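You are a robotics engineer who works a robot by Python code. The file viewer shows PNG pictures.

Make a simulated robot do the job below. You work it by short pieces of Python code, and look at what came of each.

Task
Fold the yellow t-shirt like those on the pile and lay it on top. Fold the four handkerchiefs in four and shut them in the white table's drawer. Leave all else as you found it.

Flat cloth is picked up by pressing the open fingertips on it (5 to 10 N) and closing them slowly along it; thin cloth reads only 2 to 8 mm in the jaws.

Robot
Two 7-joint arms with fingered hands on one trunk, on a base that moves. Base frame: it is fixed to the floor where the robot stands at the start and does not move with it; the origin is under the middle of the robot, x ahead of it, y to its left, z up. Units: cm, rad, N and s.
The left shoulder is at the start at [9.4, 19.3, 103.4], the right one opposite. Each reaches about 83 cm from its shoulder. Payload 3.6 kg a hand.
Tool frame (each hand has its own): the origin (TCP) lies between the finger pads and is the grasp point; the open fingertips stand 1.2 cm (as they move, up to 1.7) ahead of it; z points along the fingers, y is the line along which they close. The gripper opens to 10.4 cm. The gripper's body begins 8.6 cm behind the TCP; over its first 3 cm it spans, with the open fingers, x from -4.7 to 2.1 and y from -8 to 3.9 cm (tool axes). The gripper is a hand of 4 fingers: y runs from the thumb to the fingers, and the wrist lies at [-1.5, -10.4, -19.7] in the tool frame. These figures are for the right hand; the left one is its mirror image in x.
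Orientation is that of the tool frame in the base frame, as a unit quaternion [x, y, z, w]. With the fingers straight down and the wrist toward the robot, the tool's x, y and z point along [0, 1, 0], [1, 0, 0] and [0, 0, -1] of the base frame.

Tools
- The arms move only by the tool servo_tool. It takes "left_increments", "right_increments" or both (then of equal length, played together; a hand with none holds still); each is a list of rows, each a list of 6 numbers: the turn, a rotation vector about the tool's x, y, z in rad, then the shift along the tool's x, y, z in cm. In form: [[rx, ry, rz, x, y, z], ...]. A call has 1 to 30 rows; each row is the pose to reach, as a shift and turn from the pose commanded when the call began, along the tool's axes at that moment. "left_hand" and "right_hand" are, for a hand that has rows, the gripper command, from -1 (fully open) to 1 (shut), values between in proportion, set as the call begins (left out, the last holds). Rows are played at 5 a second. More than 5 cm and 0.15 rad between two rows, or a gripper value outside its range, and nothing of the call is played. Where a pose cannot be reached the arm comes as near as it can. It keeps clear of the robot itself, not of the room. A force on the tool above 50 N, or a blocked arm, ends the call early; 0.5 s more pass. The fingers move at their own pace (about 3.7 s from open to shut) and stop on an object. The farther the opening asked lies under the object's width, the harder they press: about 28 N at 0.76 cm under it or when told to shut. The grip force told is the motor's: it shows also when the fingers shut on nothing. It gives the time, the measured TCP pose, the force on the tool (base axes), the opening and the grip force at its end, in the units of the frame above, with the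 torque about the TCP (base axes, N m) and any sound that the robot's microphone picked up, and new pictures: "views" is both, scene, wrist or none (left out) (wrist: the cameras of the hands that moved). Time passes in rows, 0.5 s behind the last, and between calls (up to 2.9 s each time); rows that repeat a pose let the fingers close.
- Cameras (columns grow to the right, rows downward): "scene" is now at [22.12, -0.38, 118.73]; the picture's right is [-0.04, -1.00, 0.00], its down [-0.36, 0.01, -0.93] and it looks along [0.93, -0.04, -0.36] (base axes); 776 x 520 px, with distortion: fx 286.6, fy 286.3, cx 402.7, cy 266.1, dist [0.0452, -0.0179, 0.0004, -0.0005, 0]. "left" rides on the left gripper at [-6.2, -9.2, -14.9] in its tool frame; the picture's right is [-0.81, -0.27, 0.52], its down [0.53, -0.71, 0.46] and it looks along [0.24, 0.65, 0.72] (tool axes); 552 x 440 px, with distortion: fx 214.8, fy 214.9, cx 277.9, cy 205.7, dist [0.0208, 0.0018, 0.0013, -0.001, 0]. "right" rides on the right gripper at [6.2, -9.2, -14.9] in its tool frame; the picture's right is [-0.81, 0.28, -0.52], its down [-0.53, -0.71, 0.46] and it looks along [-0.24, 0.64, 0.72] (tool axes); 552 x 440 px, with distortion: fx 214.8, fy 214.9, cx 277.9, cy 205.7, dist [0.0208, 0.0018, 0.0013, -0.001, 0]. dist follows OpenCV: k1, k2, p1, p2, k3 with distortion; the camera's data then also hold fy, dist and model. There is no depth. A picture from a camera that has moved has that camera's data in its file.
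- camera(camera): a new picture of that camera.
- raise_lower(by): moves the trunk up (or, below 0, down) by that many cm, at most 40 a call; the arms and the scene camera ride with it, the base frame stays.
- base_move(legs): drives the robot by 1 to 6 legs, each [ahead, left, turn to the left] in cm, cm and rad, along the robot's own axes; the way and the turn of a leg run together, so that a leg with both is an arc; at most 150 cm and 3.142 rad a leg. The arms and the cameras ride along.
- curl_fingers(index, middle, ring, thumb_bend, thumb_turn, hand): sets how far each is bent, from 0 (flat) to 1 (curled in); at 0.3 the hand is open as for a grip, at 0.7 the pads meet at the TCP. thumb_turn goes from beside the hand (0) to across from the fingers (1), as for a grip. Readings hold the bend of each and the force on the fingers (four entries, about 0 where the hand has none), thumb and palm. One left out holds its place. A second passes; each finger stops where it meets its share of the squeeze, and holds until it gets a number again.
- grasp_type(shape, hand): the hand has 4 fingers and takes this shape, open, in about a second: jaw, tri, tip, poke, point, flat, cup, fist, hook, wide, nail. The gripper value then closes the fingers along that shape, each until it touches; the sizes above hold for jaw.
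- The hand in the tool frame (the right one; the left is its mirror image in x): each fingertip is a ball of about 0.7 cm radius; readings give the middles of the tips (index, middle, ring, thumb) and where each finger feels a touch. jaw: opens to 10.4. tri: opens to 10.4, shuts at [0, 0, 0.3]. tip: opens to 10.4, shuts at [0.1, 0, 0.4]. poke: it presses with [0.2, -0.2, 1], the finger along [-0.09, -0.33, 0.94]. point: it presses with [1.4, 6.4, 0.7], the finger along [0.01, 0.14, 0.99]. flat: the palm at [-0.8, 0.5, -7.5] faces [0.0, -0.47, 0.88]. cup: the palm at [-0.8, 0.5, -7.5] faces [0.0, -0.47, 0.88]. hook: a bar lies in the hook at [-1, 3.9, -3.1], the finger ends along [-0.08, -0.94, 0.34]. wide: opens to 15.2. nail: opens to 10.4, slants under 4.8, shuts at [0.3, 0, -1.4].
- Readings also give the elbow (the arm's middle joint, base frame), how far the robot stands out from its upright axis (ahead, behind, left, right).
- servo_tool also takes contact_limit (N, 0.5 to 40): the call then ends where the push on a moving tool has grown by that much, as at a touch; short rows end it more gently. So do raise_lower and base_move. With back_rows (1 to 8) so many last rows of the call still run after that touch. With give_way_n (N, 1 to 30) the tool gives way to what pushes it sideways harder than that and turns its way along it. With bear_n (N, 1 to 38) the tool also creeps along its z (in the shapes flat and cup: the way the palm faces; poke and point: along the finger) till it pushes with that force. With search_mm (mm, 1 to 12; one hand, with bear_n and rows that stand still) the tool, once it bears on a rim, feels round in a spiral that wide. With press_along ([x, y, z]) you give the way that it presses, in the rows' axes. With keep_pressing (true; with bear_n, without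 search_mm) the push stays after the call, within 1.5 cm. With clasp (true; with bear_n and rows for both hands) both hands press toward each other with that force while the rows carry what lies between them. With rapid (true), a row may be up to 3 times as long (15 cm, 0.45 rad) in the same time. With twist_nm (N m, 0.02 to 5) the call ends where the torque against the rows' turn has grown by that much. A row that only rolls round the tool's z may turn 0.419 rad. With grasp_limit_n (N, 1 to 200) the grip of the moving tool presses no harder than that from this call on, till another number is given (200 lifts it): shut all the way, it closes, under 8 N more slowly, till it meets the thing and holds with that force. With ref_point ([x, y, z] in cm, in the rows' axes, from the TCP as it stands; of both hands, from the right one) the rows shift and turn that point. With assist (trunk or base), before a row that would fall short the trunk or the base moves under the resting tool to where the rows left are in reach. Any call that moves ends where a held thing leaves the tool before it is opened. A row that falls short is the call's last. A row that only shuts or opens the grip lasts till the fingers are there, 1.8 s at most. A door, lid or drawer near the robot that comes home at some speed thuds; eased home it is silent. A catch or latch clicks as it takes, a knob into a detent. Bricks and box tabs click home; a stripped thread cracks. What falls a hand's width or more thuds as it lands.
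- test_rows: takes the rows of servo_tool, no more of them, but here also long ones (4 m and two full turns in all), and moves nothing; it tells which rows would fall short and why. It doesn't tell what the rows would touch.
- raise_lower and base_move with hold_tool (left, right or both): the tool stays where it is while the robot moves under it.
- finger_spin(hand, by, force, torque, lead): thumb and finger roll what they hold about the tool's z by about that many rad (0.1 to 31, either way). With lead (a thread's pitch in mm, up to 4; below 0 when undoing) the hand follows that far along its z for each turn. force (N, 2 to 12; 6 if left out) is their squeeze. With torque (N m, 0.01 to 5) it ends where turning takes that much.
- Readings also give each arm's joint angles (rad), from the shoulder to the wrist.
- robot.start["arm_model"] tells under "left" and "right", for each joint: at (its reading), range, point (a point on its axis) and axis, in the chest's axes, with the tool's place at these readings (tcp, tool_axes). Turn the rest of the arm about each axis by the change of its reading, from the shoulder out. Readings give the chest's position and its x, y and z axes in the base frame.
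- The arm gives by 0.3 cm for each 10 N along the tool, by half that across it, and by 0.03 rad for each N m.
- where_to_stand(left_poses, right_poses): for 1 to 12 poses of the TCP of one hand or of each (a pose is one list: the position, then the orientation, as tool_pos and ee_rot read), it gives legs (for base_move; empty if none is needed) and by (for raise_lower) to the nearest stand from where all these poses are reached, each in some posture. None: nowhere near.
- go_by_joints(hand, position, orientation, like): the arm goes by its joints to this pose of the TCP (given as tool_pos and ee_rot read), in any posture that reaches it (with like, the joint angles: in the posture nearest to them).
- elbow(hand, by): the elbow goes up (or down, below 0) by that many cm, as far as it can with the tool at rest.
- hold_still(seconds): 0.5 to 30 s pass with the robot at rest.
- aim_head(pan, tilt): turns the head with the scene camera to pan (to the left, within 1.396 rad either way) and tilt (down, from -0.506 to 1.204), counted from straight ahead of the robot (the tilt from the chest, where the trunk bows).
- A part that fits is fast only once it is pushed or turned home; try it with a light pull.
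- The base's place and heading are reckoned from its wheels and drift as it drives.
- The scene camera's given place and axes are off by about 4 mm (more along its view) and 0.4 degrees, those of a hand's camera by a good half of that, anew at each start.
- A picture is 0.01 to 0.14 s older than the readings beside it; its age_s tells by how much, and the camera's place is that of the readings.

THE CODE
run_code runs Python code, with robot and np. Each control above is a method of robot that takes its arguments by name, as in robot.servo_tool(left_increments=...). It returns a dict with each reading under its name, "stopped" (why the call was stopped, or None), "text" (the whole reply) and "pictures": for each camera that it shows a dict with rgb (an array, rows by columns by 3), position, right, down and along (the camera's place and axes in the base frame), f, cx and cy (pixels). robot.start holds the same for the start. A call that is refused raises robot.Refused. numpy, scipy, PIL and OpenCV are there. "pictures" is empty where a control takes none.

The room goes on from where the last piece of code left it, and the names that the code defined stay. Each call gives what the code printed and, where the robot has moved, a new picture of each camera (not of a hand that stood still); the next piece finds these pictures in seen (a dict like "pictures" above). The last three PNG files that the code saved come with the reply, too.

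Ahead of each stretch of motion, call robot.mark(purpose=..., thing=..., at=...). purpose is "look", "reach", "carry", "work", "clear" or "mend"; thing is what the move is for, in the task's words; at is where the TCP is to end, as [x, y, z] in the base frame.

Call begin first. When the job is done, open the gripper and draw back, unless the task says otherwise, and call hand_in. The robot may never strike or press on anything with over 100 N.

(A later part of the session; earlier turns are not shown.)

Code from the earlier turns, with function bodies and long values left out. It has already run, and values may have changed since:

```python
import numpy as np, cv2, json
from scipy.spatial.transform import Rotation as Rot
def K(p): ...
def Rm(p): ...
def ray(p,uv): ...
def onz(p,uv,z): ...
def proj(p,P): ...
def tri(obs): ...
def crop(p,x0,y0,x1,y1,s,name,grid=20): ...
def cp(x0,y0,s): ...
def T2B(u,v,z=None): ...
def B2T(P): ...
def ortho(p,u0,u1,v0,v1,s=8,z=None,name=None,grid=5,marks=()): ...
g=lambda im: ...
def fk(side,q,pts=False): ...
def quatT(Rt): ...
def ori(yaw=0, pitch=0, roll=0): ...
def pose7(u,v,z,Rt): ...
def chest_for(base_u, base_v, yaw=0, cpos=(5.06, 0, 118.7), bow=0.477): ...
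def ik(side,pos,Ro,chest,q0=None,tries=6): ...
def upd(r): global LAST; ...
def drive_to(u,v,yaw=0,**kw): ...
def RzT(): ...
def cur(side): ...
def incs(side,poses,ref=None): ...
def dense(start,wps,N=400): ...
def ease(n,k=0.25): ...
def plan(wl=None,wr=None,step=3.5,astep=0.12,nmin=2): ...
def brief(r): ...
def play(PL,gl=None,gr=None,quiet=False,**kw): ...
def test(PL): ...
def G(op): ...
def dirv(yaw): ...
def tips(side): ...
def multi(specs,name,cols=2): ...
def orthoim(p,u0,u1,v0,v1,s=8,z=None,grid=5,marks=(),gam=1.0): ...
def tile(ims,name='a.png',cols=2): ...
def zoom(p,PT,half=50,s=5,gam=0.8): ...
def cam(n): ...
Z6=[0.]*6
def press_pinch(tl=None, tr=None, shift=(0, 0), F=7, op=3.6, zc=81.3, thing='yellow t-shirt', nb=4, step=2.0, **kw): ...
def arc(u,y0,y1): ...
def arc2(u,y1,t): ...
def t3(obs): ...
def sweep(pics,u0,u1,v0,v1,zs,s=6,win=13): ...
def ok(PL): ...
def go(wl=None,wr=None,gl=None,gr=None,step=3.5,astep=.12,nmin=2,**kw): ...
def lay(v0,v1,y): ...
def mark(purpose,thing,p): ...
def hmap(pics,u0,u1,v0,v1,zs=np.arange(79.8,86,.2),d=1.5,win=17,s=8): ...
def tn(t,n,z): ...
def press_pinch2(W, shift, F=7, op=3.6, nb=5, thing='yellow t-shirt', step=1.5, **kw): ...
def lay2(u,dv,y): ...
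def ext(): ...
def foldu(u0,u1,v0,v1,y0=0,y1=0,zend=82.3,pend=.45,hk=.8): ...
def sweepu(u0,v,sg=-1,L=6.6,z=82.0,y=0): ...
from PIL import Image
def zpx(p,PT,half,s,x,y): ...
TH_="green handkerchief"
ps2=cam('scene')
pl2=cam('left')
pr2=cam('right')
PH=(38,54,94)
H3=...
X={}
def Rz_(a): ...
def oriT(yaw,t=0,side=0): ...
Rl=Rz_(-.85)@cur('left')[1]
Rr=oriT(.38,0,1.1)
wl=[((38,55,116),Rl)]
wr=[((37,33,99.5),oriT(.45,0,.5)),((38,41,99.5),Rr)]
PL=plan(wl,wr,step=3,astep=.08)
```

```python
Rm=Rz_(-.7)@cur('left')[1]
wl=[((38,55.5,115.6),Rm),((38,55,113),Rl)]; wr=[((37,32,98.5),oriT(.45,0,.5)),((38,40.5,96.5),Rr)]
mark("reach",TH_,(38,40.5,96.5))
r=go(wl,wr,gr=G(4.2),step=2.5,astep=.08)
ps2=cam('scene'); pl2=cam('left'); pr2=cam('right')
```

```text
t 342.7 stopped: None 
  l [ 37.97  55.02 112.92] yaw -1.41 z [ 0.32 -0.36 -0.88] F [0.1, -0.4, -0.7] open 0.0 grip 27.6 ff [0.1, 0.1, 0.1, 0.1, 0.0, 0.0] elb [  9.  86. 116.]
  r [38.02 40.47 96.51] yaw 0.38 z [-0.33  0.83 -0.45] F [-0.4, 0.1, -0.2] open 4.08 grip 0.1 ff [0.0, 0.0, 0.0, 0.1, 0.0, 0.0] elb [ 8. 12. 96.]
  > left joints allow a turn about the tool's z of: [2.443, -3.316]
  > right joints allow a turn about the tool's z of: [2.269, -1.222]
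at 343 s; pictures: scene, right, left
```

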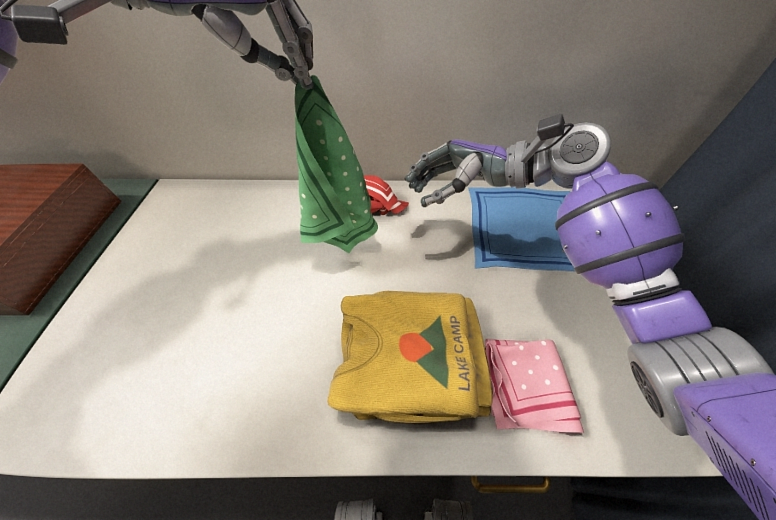

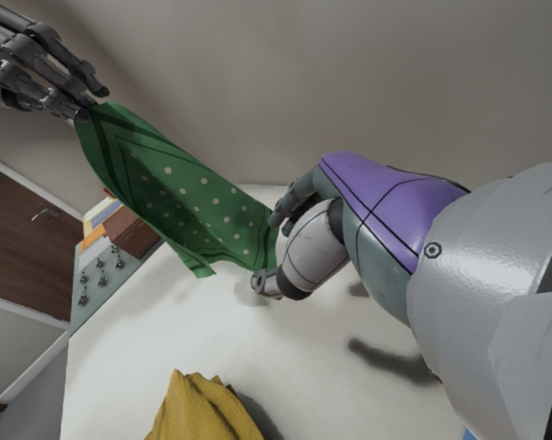

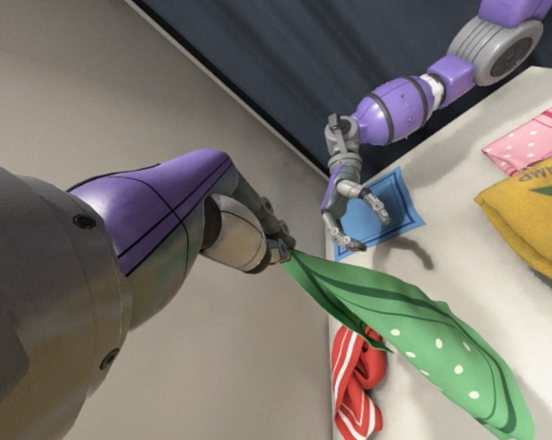

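```python
ps2=cam('scene'); pl2=cam('left'); pr2=cam('right')
PH=(34,54,93)
tile([zoom(ps2,PH,75,4),zoom(pr2,PH,100,3),zoom(pl2,PH,100,3)],'z1.png',3)
```

```text
Traceback (most recent call last):
  File "code109", line 3, in <module>
    tile([zoom(ps2,PH,75,4),zoom(pr2,PH,100,3),zoom(pl2,PH,100,3)],'z1.png',3)
          ~~~~^^^^^^^^^^^^^
  File "code16", line 19, in zoom
    uv=proj(p,T2B(PT[0],PT[1],PT[2]))[0];H,W=p['rgb'].shape[:2]
       ~~~~^^^^^^^^^^^^^^^^^^^^^^^^^^
  File "code2", line 16, in proj
    c=(P-np.array(p['position']))@Rm(p)
                                  ~~^^^
TypeError: 'numpy.ndarray' object is not callable
at 344 s; pictures: none, as the robot has not moved
```

```python
def Rm(p): return np.array([p['right'],p['down'],p['along']],float).T
import types
fs={k:v for k,v in globals().items() if isinstance(v,types.FunctionType) and v.__module__==Rm.__module__}
used=set()
for k,f in fs.items():
    def names(c):
        s=set(c.co_names)
        for x in c.co_consts:
            if isinstance(x,types.CodeType): s|=names(x)
        return s
    used|={n for n in names(f.__code__) if n in globals()}
print(sorted(fs)); print([(n,type(globals()[n]).__name__) for n in sorted(used) if n not in fs])
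tile([zoom(ps2,PH,75,4),zoom(pr2,PH,100,3),zoom(pl2,PH,100,3)],'z1.png',3)
```

```text
['B2T', 'G', 'K', 'Rm', 'RzT', 'Rz_', 'T2B', '_mark', 'arc', 'arc2', 'brief', 'cam', 'chest_for', 'cp', 'crop', 'cur', 'dense', 'dirv', 'drive_to', 'ease', 'ext', 'f', 'fk', 'foldu', 'g', 'go', 'hmap', 'ik', 'incs', 'lay', 'lay2', 'mark', 'multi', 'ok', 'onz', 'ori', 'oriT', 'ortho', 'orthoim', 'plan', 'play', 'pose7', 'press_pinch', 'press_pinch2', 'proj', 'quatT', 'ray', 'sweep', 'sweepu', 't3', 'test', 'tile', 'tips', 'tn', 'tri', 'upd', 'zoom', 'zpx']
[('AM', 'dict'), ('Image', 'module'), ('LAST', 'dict'), ('MEND', 'bool'), ('PchipInterpolator', 'type'), ('RD', 'ndarray'), ('Rot', 'type'), ('Slerp', 'type'), ('TH', 'float'), ('TO', 'ndarray'), ('Z6', 'list'), ('ZT', 'float'), ('ax', 'ndarray'), ('cv2', 'module'), ('least_squares', 'function'), ('np', 'module'), ('nx', 'ndarray'), ('robot', 'Robot'), ('uniform_filter', 'function')]
at 344 s; pictures: z1.png
```

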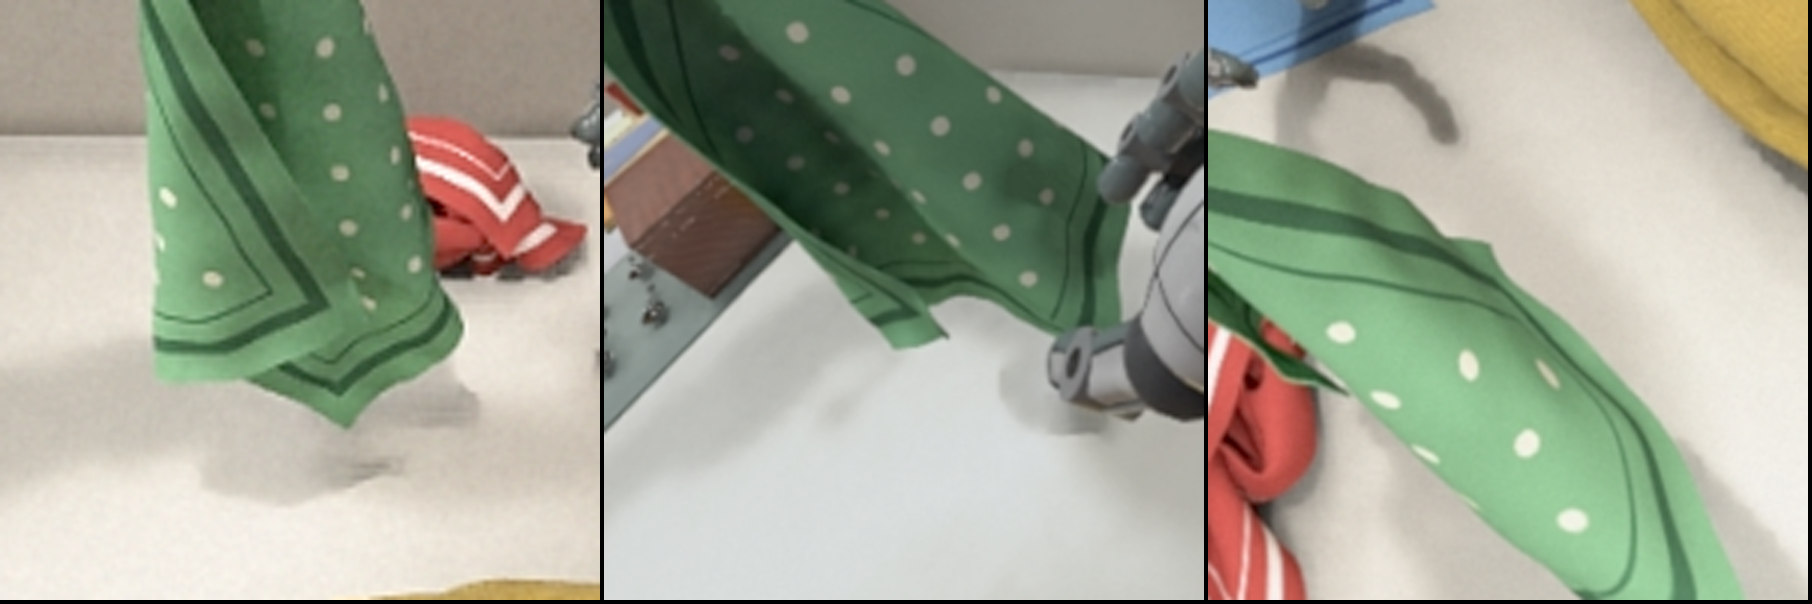

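```python
print('A',t3([zpx(ps2,PH,75,4,368,318),zpx(pr2,PH,100,3,344,338),zpx(pl2,PH,100,3,283,242)]))
print('band',t3([zpx(ps2,PH,75,4,332,308),zpx(pr2,PH,100,3,313,317)]))
print('dot',t3([zpx(ps2,PH,75,4,212,279),zpx(pl2,PH,100,3,340,373)]))
print('fold',t3([zpx(ps2,PH,75,4,157,380),zpx(pr2,PH,100,3,289,348)]))
print('lowdot',t3([zpx(ps2,PH,75,4,369,303),zpx(pr2,PH,100,3,424,279)]))
print('low?',t3([zpx(ps2,PH,75,4,414,264),zpx(pr2,PH,100,3,442,197)]))
ps3=cam('scene'); pl3=cam('left'); pr3=cam('right')
tile([zoom(ps3,PH,75,4),zoom(pr3,PH,100,3),zoom(pl3,PH,100,3)],'z1.png',3)
```

```text
A (array([33.96, 51.38, 92.02]), [0.08, 0.08, 0.02])
band (array([33.81, 52.79, 92.91]), [0.01, 0.01])
dot (array([33.17, 57.14, 95.28]), [0.07, 0.07])
fold (array([32.47, 60.75, 88.63]), [0.8, 0.8])
lowdot (array([37.89, 52.25, 89.52]), [0.37, 0.37])
low? (array([39.89, 50.36, 91.82]), [1.63, 1.63])
at 344 s; pictures: z1.png
```

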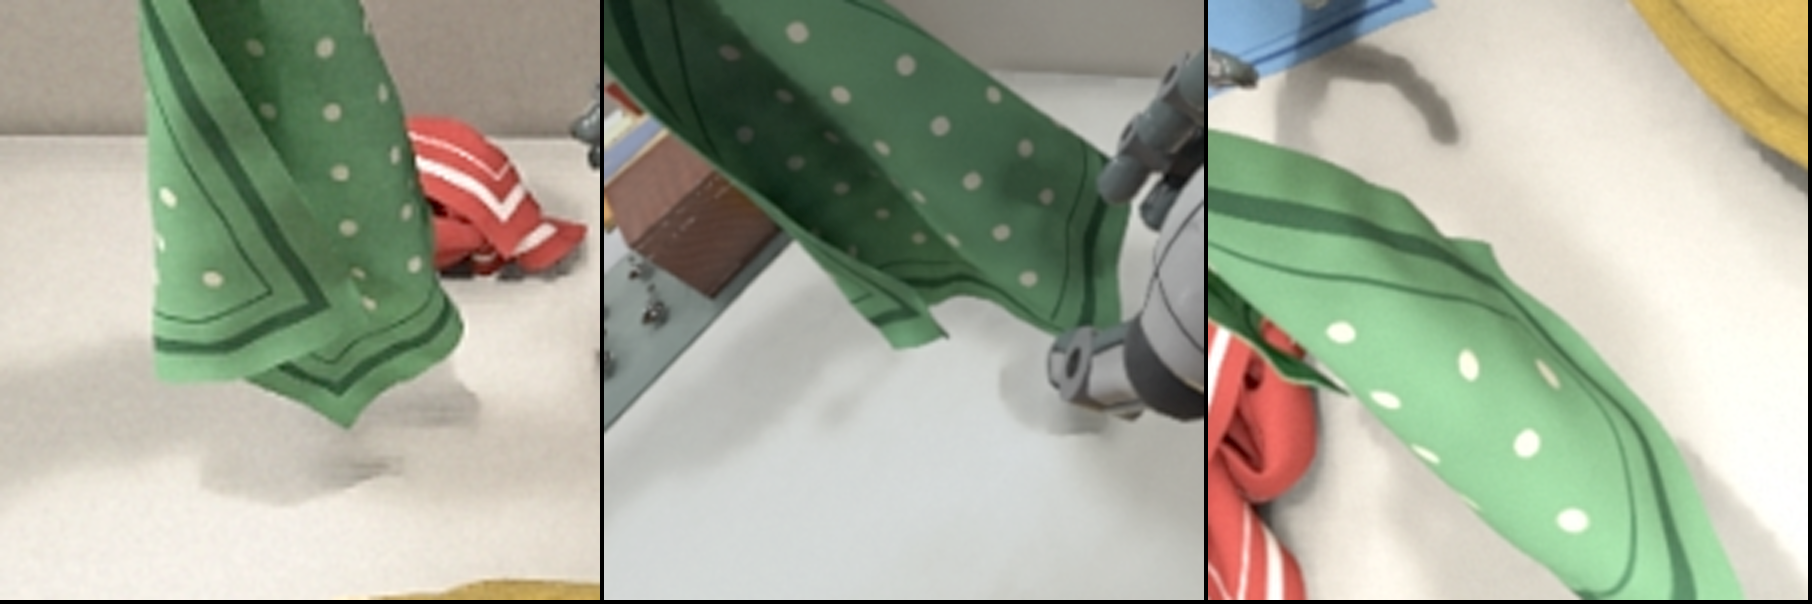

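```python
Rr=oriT(.15,0,1.1); Q=np.array([33.96,51.38,92.02])+2.6*np.array([-.12,.85,.52])
Tg=Q-.35*Rr[:,2]-.3*Rr[:,0]+np.array([-.2,0,0]); print(Tg)
mark("reach",TH_,Tg)
r=go(None,[(Tg-6*Rr[:,2]+[-.2,0,0],Rr),(Tg-2.5*Rr[:,2]+[-.2,0,0],Rr),(Tg,Rr)],gr=G(3.2),step=2)
ps2=cam('scene'); pl2=cam('left'); pr2=cam('right')
tile([zoom(ps2,PH,75,4),zoom(pr2,PH,100,3),zoom(pl2,PH,100,3)],'z1.png',3)
```

```text
[33.51 53.15 93.26]
t 346.3 stopped: None 
  l [ 37.96  54.97 112.97] yaw -1.41 z [ 0.32 -0.36 -0.88] F [0.1, -0.4, -0.7] open 0.0 grip 27.3 ff [0.0, 0.1, 0.1, 0.0, 0.1, 0.1] elb [  9.  86. 116.]
  r [33.51 53.16 93.3 ] yaw 0.15 z [-0.14  0.88 -0.46] F [-0.6, -0.1, 0.0] open 3.15 grip 0.1 ff [0.0, 0.1, 0.1, 0.0, 0.0, 0.1] elb [ 4. 18. 90.]
  > right joints allow a turn about the tool's z of: [2.793, -2.269]
at 347 s; pictures: scene, right, z1.png
```

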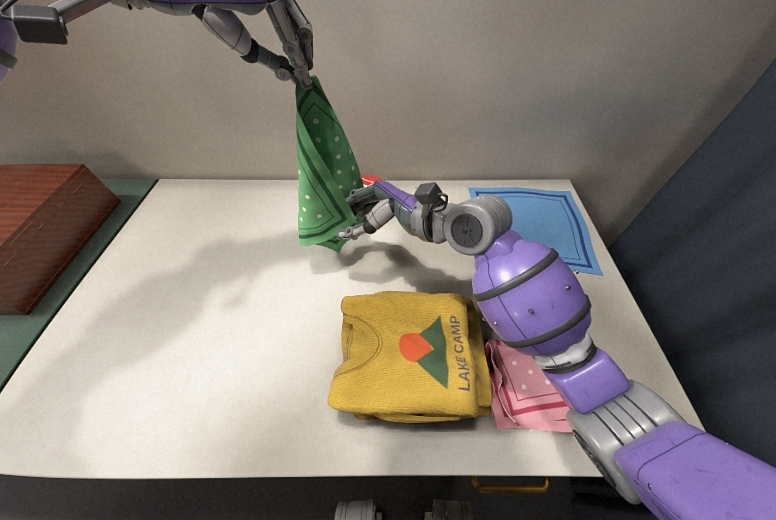

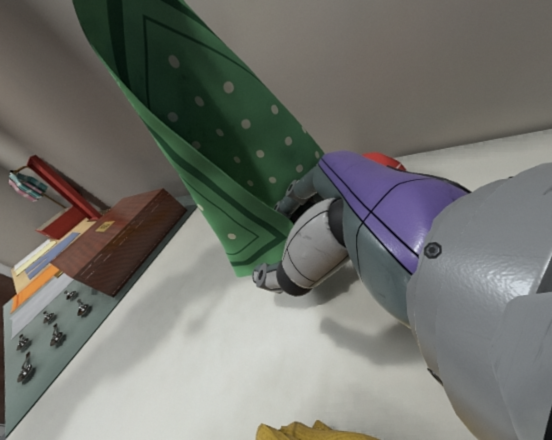

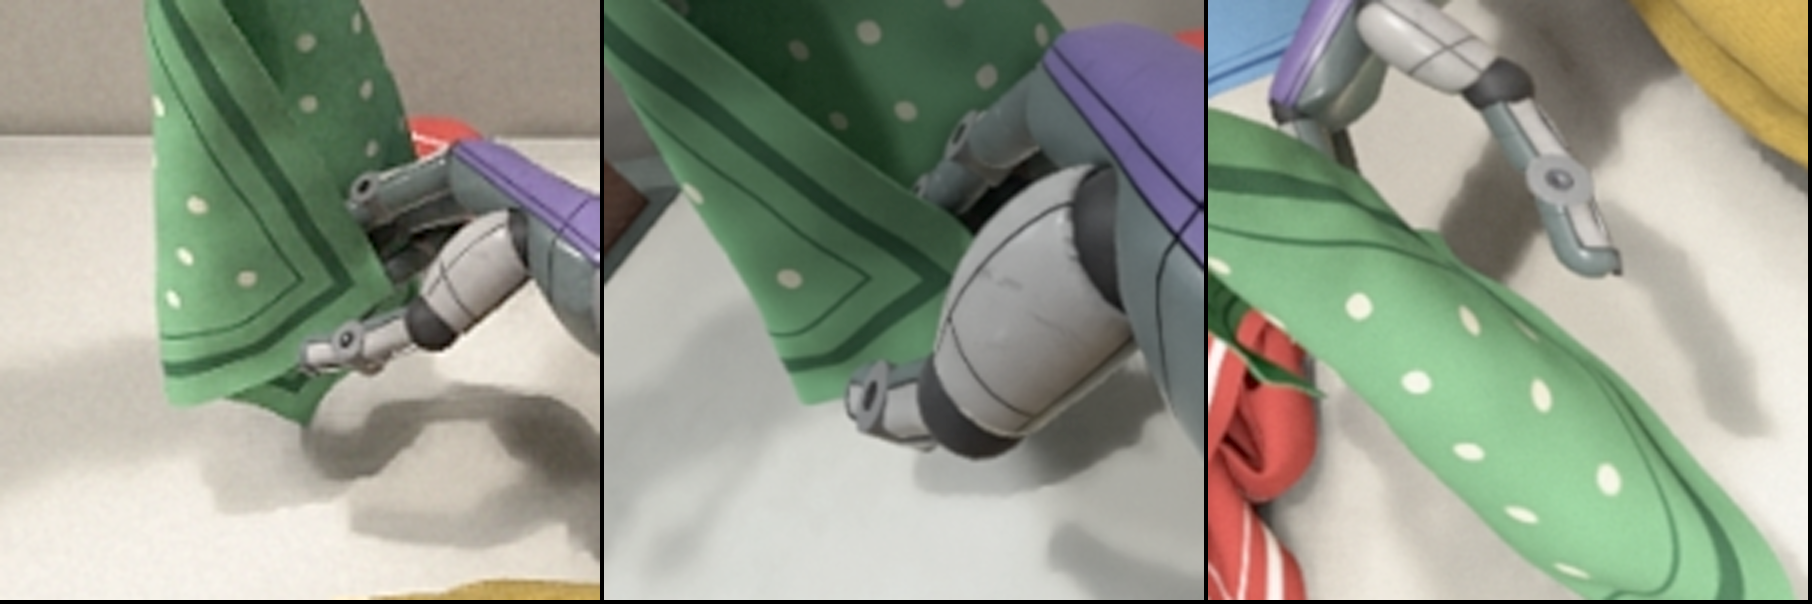

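```python
ps2=cam('scene'); pl2=cam('left'); pr2=cam('right')
tile([zoom(ps2,PH,75,4),zoom(pr2,PH,100,3),zoom(pl2,PH,100,3)],'z1.png',3)
print('A',t3([zpx(ps2,PH,75,4,392,297),zpx(pl2,PH,100,3,232,229)]))
print('thin',t3([zpx(ps2,PH,75,4,303,277),zpx(pr2,PH,100,3,268,277)]))
print('band',t3([zpx(ps2,PH,75,4,350,285),zpx(pr2,PH,100,3,360,280)]))
print(tips('right'))
```

```text
A (array([35.44, 50.45, 92.  ]), [0.06, 0.06])
thin (array([33.45, 53.58, 95.06]), [0.01, 0.01])
band (array([34.71, 52.05, 93.34]), [0.03, 0.03])
[[35.7  54.15 93.73]
 [35.82 53.41 92.1 ]
 [35.94 52.26 90.82]
 [31.11 53.02 93.16]]
at 350 s; pictures: z1.png
```

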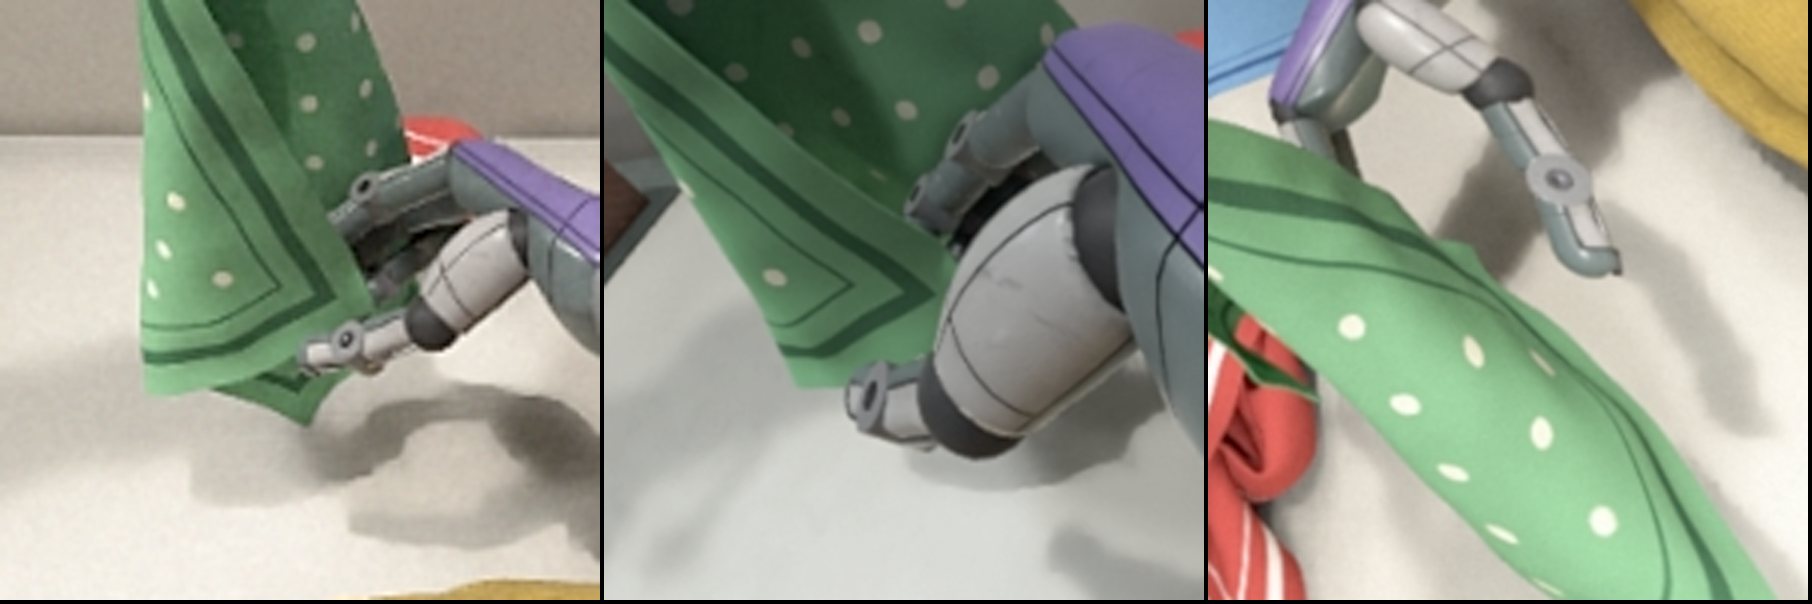

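```python
mark("work",TH_,Tg)
r=upd(robot.servo_tool(right_increments=[Z6]*2,right_hand=1));brief(r)
if r['right_opening']>.1 if 'right_opening' in r else False: pass
wl=[];wr=[]
for f_,ph in((.33,.55),(.66,1.05),(1,np.pi/2)):
    m=np.array([35.7-1.7*f_,54+f_,103.1+3*f_]);d=10.15*np.array([.22*(1-f_),np.sin(ph),np.cos(ph)]);d*=10.15/np.linalg.norm(d)
    wl.append((m+d,oriT(-1.41+.95*f_,.42-.3*f_,.3*(1-f_)-.2*f_)));wr.append((m-d,oriT(.15+.05*f_,.1*f_,1.1-1.0*f_)))
print([k for k in r if 'open' in k or 'grip' in k])
PLs=plan(wl,wr,step=2.5,astep=.1);print(ok(PLs))
```

```text
t 352.3 stopped: None 
  l [ 37.96  54.97 112.96] yaw -1.41 z [ 0.32 -0.36 -0.88] F [0.0, -0.6, -0.8] open 0.0 grip 28.0 ff [0.1, 0.1, 0.0, 0.0, 0.0, 0.0] elb [  9.  86. 116.]
  r [33.51 53.18 93.29] yaw 0.15 z [-0.14  0.88 -0.46] F [-0.5, 0.0, -0.2] open 0.0 grip 27.7 ff [0.1, 0.0, 0.0, 0.0, 0.1, 0.0] elb [ 4. 18. 90.]
  > right joints allow a turn about the tool's z of: [2.793, -2.269]
['left_opening', 'left_gripper_force', 'right_opening', 'right_gripper_force']
True
at 353 s; pictures: scene, right
```

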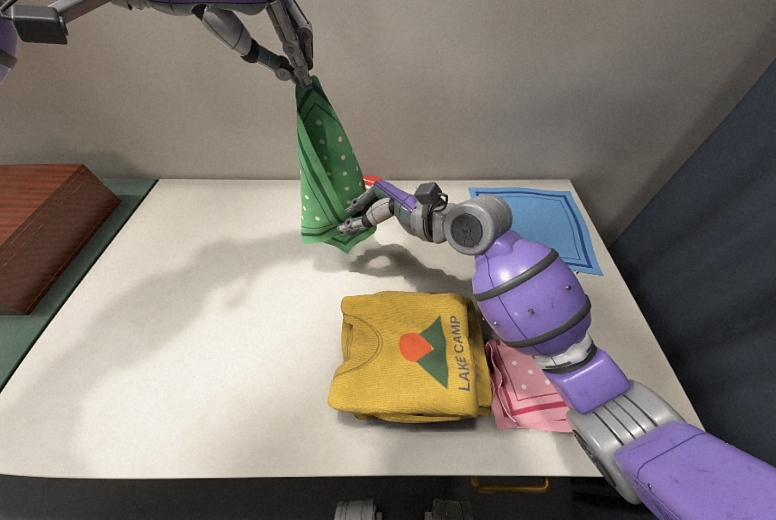

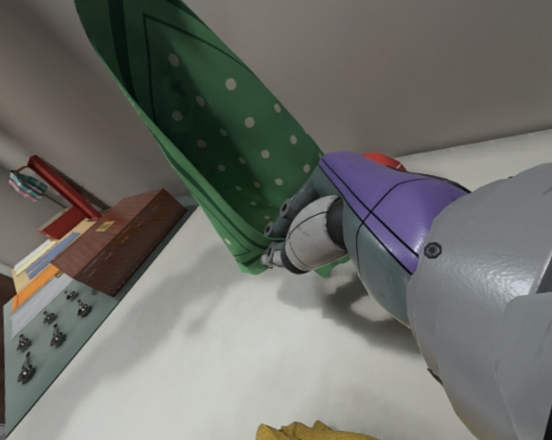

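```python
wl=[];wr=[]
for f_,ph in((.33,.55),(.66,1.05),(1,np.pi/2)):
    m=np.array([35.7-6.7*f_**2,54-10*f_,103.1+9.5*f_**.7]);d=np.array([.22*(1-f_),np.sin(ph),np.cos(ph)]);d*=10.15/np.linalg.norm(d)
    wl.append((m+d,oriT(-1.41+.96*f_,.42-.2*f_,.3*(1-f_)-.1*f_)));wr.append((m-d,oriT(.15+.1*f_,.2*f_,1.1-1.1*f_)))
mark("carry",TH_,wr[-1][0])
r=go(wl,wr,step=2.5,astep=.1)
```

```text
t 356.3 stopped: None 
  l [ 29.    54.15 112.63] yaw -0.43 z [ 0.16 -0.19 -0.97] F [0.4, -0.4, -0.6] open 0.0 grip 28.1 ff [0.0, 0.0, 0.0, 0.1, 0.0, 0.0] elb [  6.  88. 121.]
  r [ 28.95  33.78 112.58] yaw 0.24 z [ 0.19  0.06 -0.98] F [-0.1, 0.0, -0.1] open 0.0 grip 28.0 ff [0.0, 0.1, 0.1, 0.0, 0.0, 0.0] elb [ 14.   5. 113.]
  > left joints allow a turn about the tool's z of: [3.665, -2.618]
  > right joints allow a turn about the tool's z of: [2.269, -3.84]
at 356 s; pictures: scene, right, left
```

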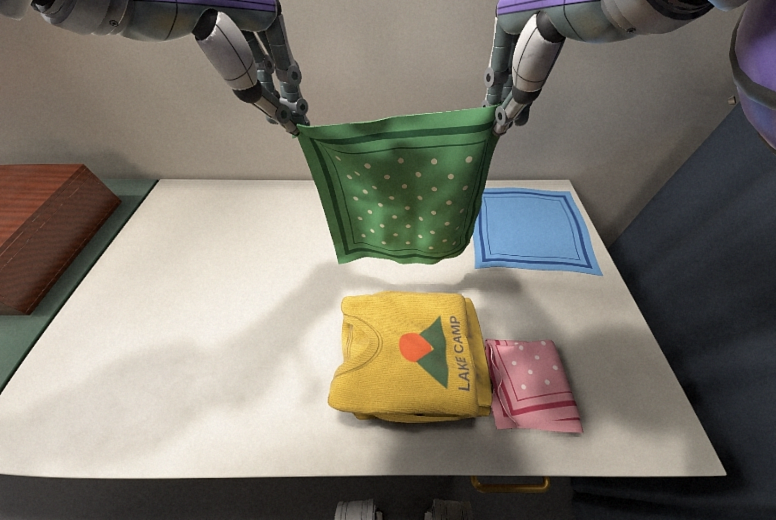

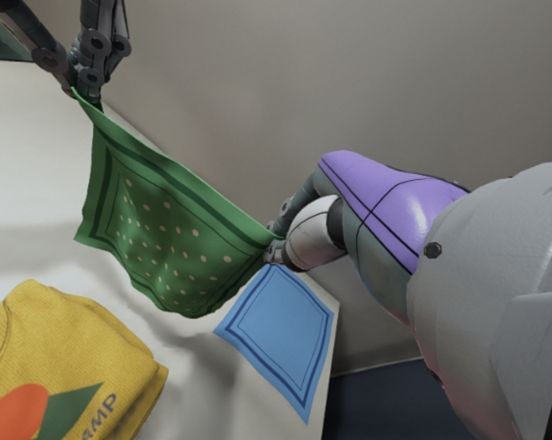

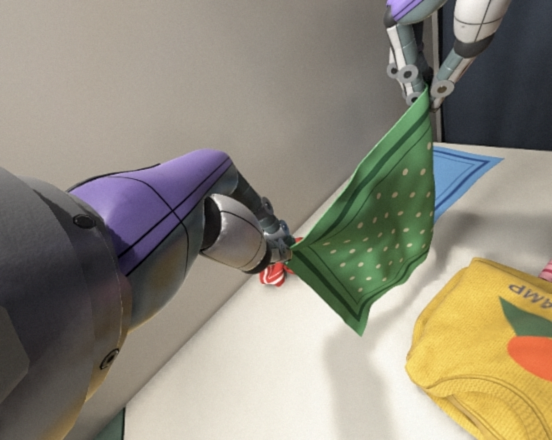

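```python
mark("carry",TH_,(10.5,62.8,112.6))
r=drive_to(-36,72)
print(cur('left')[0],cur('right')[0])
```

```text
base [-36.05  71.64] -0.002 None
[ 10.48  82.88 112.61] [ 10.4   62.53 112.53]
at 360 s; pictures: scene, right, left
```

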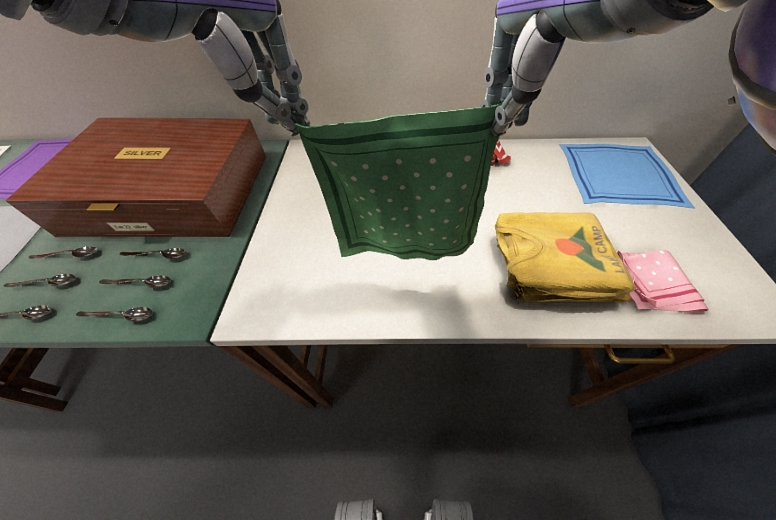

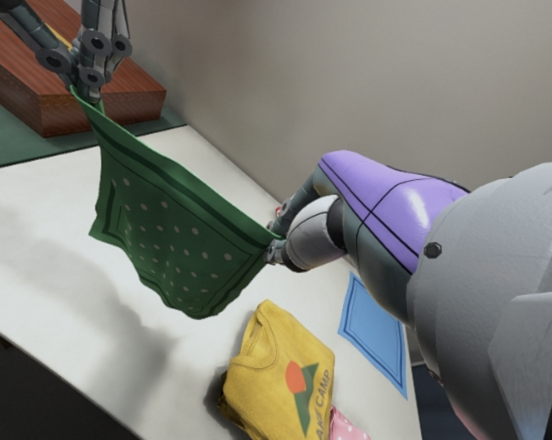

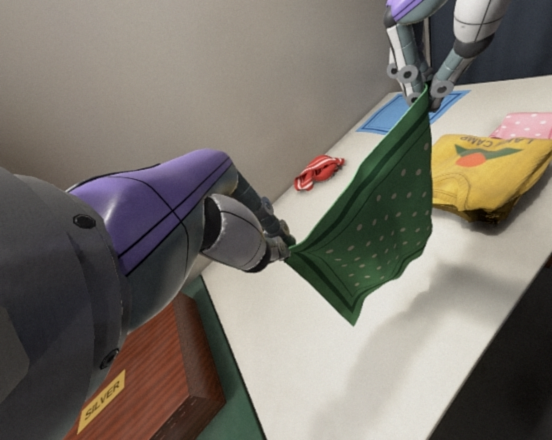

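```python
ps2=cam('scene'); pl2=cam('left'); pr2=cam('right')
PH=(cur('left')[0]+cur('right')[0])/2-[0,0,10]
tile([zoom(ps2,PH,150,2),zoom(pr2,PH,150,2),zoom(pl2,PH,150,2)],'z1.png',3)
```

```text
at 362 s; pictures: z1.png
```

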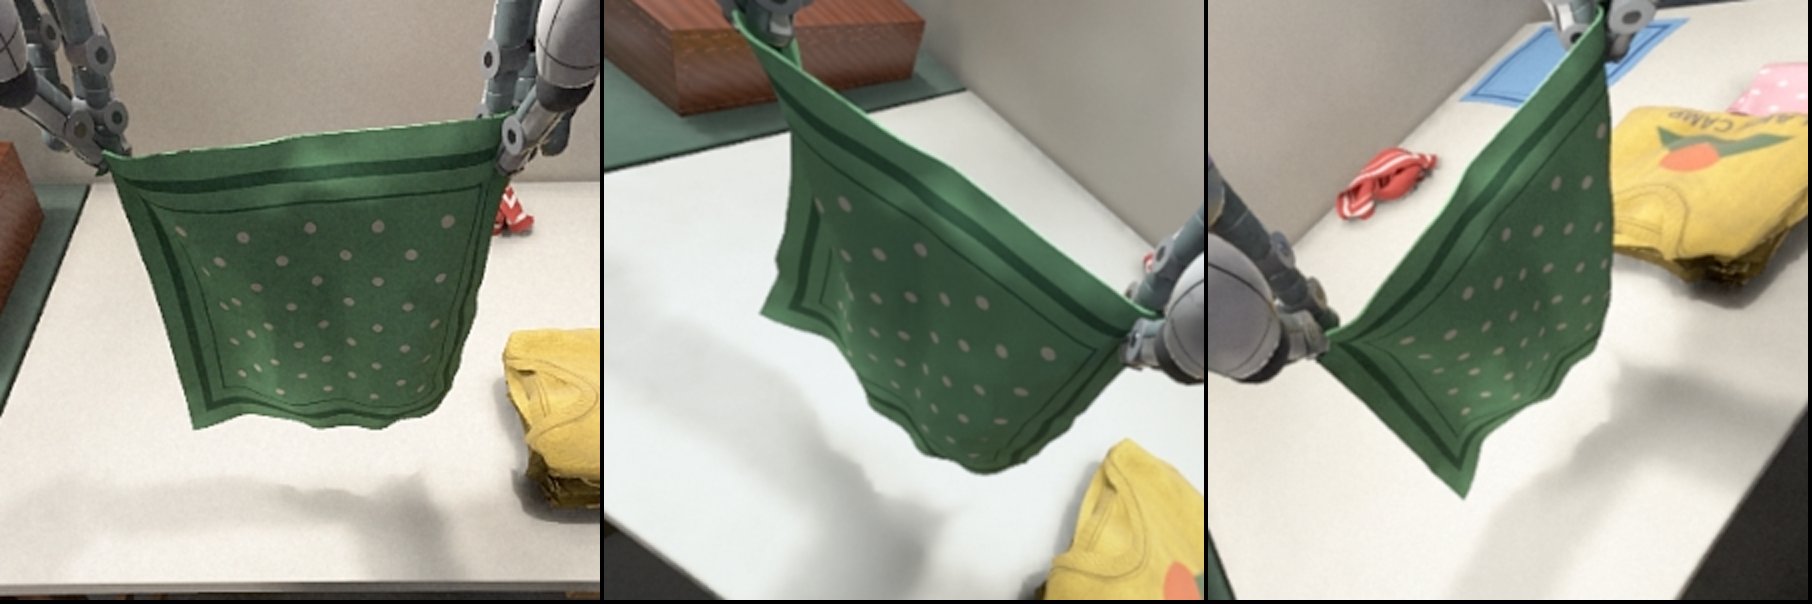

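```python
print('BL',t3([zpx(ps2,PH,150,2,195,430),zpx(pr2,PH,150,2,157,313),zpx(pl2,PH,150,2,257,498)]))
PB=(12,64,90)
tile([zoom(ps2,PB,50,6),zoom(pr2,PB,50,6),zoom(pl2,PB,50,6)],'z1.png',3)
```

```text
BL (array([10.96, 82.44, 87.73]), [0.37, 0.37, 0.25])
at 362 s; pictures: z1.png
```

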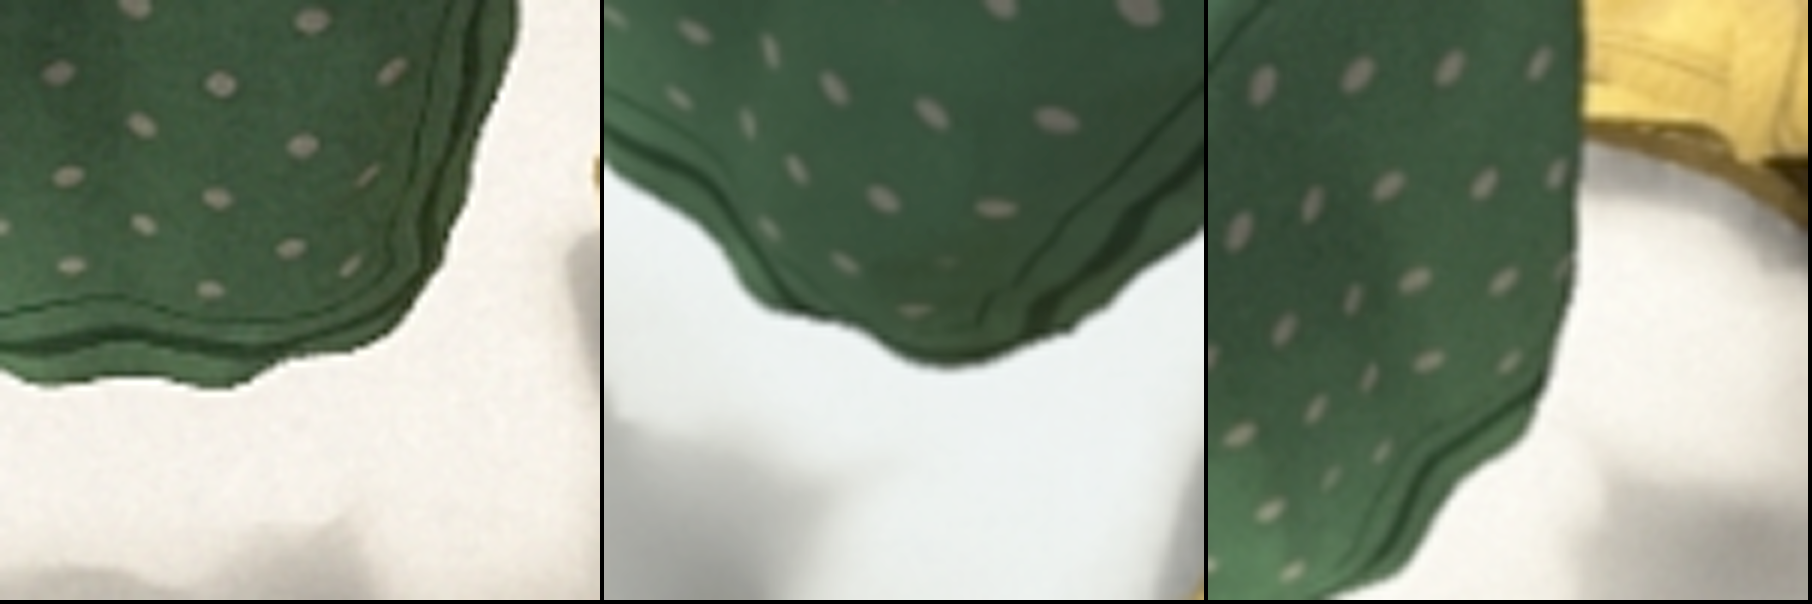

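```python
mark("carry",TH_,(1.5,62.5,112.5))
r=drive_to(-45,71.6)
vl,vr=82.0,61.4
RL=lambda p=0,y=-.4,s=-.1: Rz_(y)@ori(0,p,s)
RR=lambda p=0,y=.15,s=0: Rz_(y)@ori(0,p,s)
path=[(-3,108,.1),(-4,99,0),(-2,95.5,0),(5,94,.0),(14,93.5,.05),(22.5,93.3,.1)]
wl=[((u,vl,z),RL(p)) for u,z,p in path]
wr=[((u-(1.0*min(1,max(0,u/10))),vr,z-1.0),RR(p)) for u,z,p in path]
PLs=plan(wl,wr,step=2.2); print(ok(PLs),len(PLs['left']))
```

```text
base [-44.92  71.85] 0.0 None
True 28
at 363 s; pictures: scene, right, left
```

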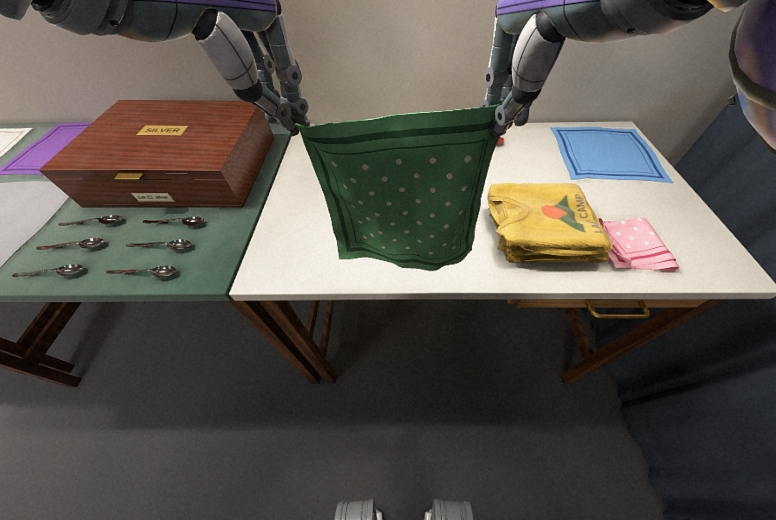

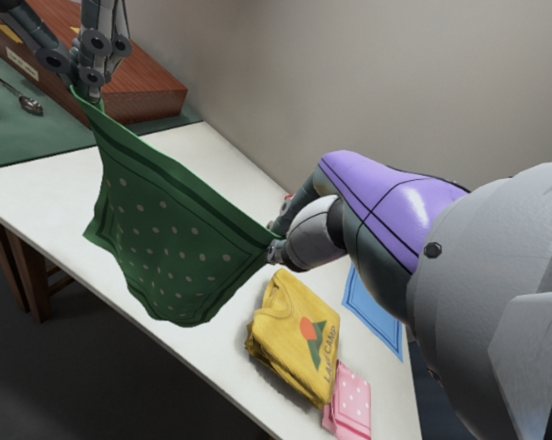

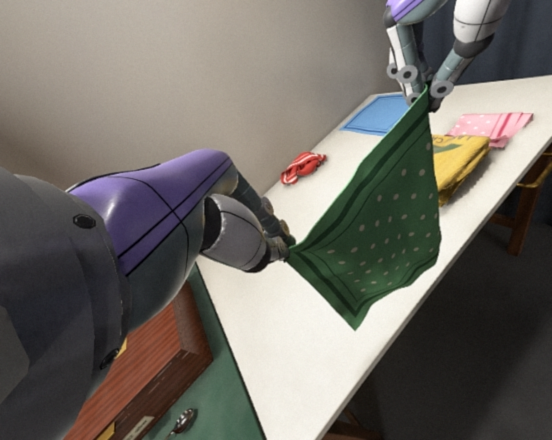

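```python
vl,vr=82.0,61.6
path=[(-4.5,109,.05),(-5.5,101,0),(-3,96,0),(5,94,.0),(14,93.5,.05),(22,93.3,.1)]
wl=[((u,vl,z),RL(p)) for u,z,p in path]
wr=[((u-(1.0*min(1,max(0,u/10))),vr,z-1.0),RR(p)) for u,z,p in path]
mark("work",TH_,wr[-1][0])
r=go(wl,wr,step=2.2)
ps2=cam('scene'); pl2=cam('left'); pr2=cam('right')
tile([orthoim(p,-2,30,56,88,19,z=80.2) for p in (ps2,pl2,pr2)],'z1.png',3)
```

```text
TEST FAIL 29 rows: right hand would fall short: row 10, 11 (row 10: joint 4 at its end (1 is at the shoulder); short by 2.2 cm and 0.0 rad; another posture of the arm reaches the last pose; with assist the robot looks for a place from which the rows are in reach)
Traceback (most recent call last):
  File "code120", line 6, in <module>
    r=go(wl,wr,step=2.2)
  File "code41", line 10, in go
    if not ok(PL): raise RuntimeError('not in reach')
                   ^^^^^^^^^^^^^^^^^^^^^^^^^^^^^^^^^^
RuntimeError: not in reach
at 364 s; pictures: scene
```

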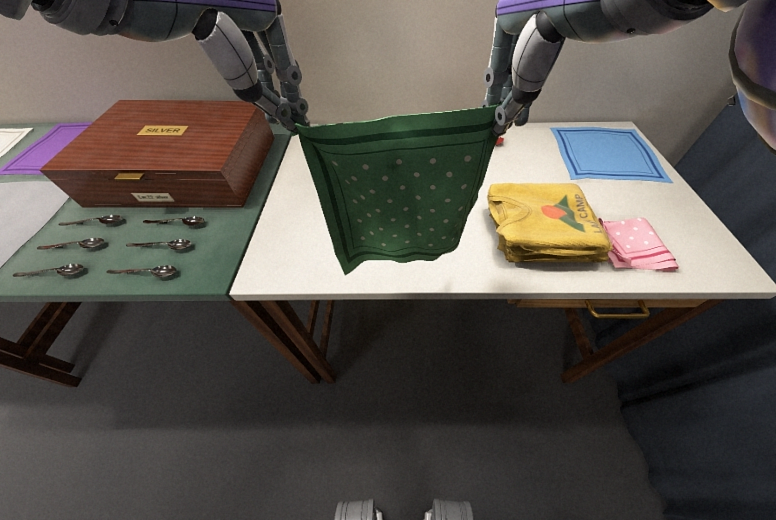

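```python
path=[(-4.3,109,-.05),(-5,102,-.17),(-2.5,96.5,-.1),(5,94,.0),(14,93.5,.05),(22,93.3,.1)]
wl=[((u,vl,z),RL(p)) for u,z,p in path]
wr=[((u-(1.0*min(1,max(0,u/10))),vr,z-1.0),RR(p)) for u,z,p in path]
mark("work",TH_,wr[-1][0])
r=go(wl,wr,step=2.2)
ps2=cam('scene'); pl2=cam('left'); pr2=cam('right')
tile([orthoim(p,-2,30,56,88,19,z=80.2) for p in (ps2,pl2,pr2)],'z1.png',3)
```

```text
t 370.1 stopped: None 
  l [22.06 81.96 93.27] yaw -0.39 z [ 0.05 -0.13 -0.99] F [-0.2, -0.5, -0.5] open 0.0 grip 27.9 ff [0.0, 0.0, 0.0, 0.0, 0.0, 0.1] elb [-12. 107. 113.]
  r [21.03 61.59 92.24] yaw 0.15 z [ 0.1   0.01 -1.  ] F [-0.3, 0.1, -0.5] open 0.0 grip 28.1 ff [0.0, 0.1, 0.0, 0.0, 0.0, 0.0] elb [-12.  38. 110.]
  > left joints allow a turn about the tool's z of: [1.047, -1.92]
  > right joints allow a turn about the tool's z of: [1.745, -1.396]
at 371 s; pictures: scene, right, left, z1.png
```

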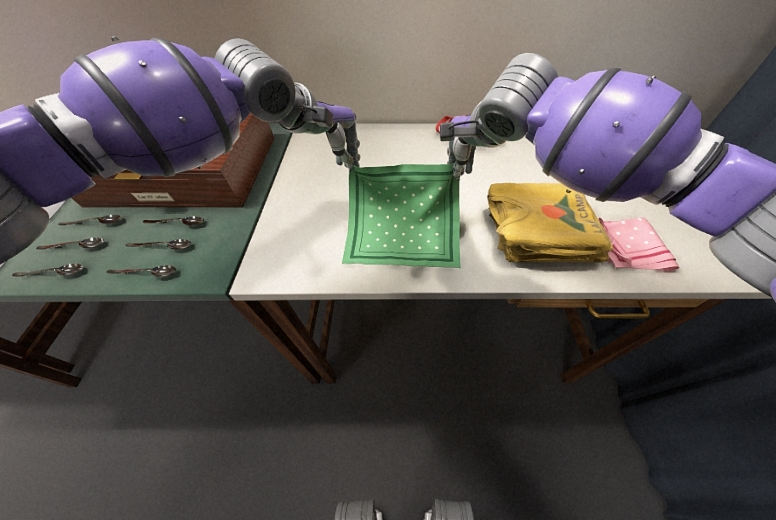

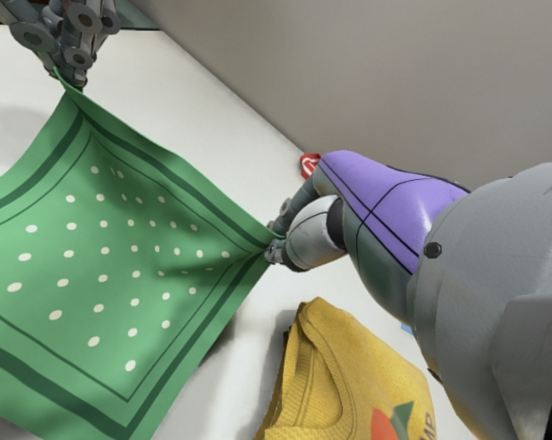

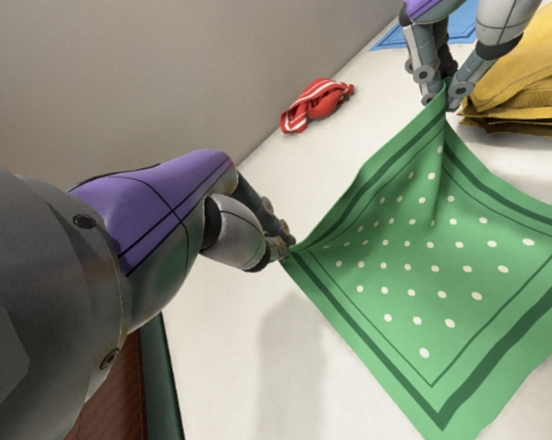

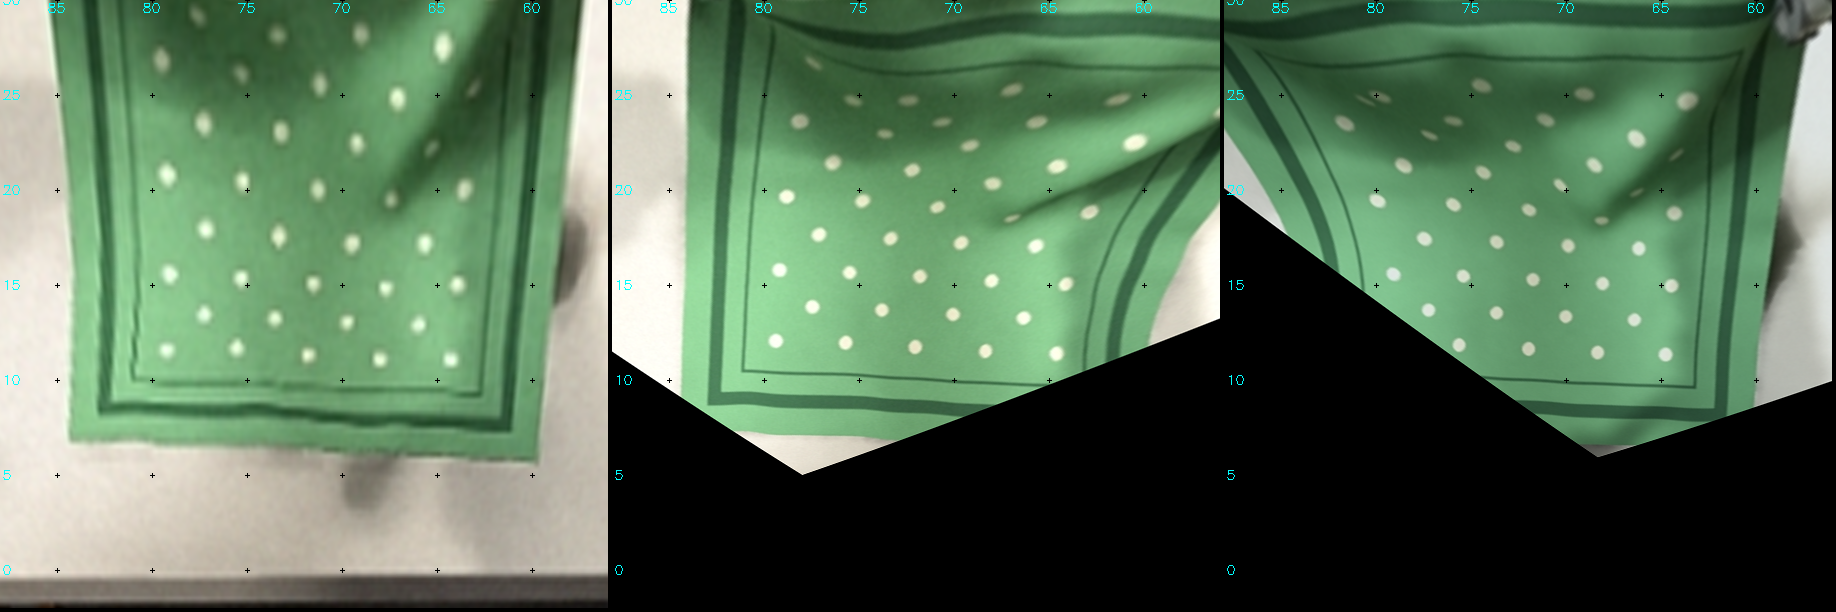

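```python
path=[(18,91.3,.15,.1),(13.6,87.9,.28,.3),(10.5,84.6,.4,.45),(9.6,83.0,.45,.5)]
wl=[((u,vl+dv,z),ori(-.45,p,-.1)) for u,z,p,dv in path]
wr=[((u-.7,vr+dv,z-.8*(z-83)/10),ori(.15,p,0)) for u,z,p,dv in path]
mark("work",TH_,wr[-1][0])
r=go(wl,wr,step=1.8)
ps2=cam('scene'); pl2=cam('left'); pr2=cam('right')
tile([orthoim(p,-2,26,56,88,19,z=80.4) for p in (ps2,pl2,pr2)],'z1.png',3)
```

```text
t 373.4 stopped: None 
  l [ 9.61 82.5  82.92] yaw -0.45 z [ 0.43 -0.09 -0.9 ] F [-0.1, -0.5, -0.5] open 0.0 grip 27.8 ff [0.0, 0.0, 0.0, 0.1, 0.0, 0.0] elb [-22. 113. 103.]
  r [ 8.95 62.18 82.98] yaw 0.17 z [ 0.44  0.   -0.9 ] F [-0.2, 0.1, -0.1] open 0.0 grip 27.6 ff [0.0, 0.0, 0.0, 0.1, 0.0, 0.0] elb [-20.  33. 101.]
  > left joints allow a turn about the tool's z of: [5.411, -2.618]
  > right joints allow a turn about the tool's z of: [2.269, -1.396]
at 373 s; pictures: scene, right, left, z1.png
```

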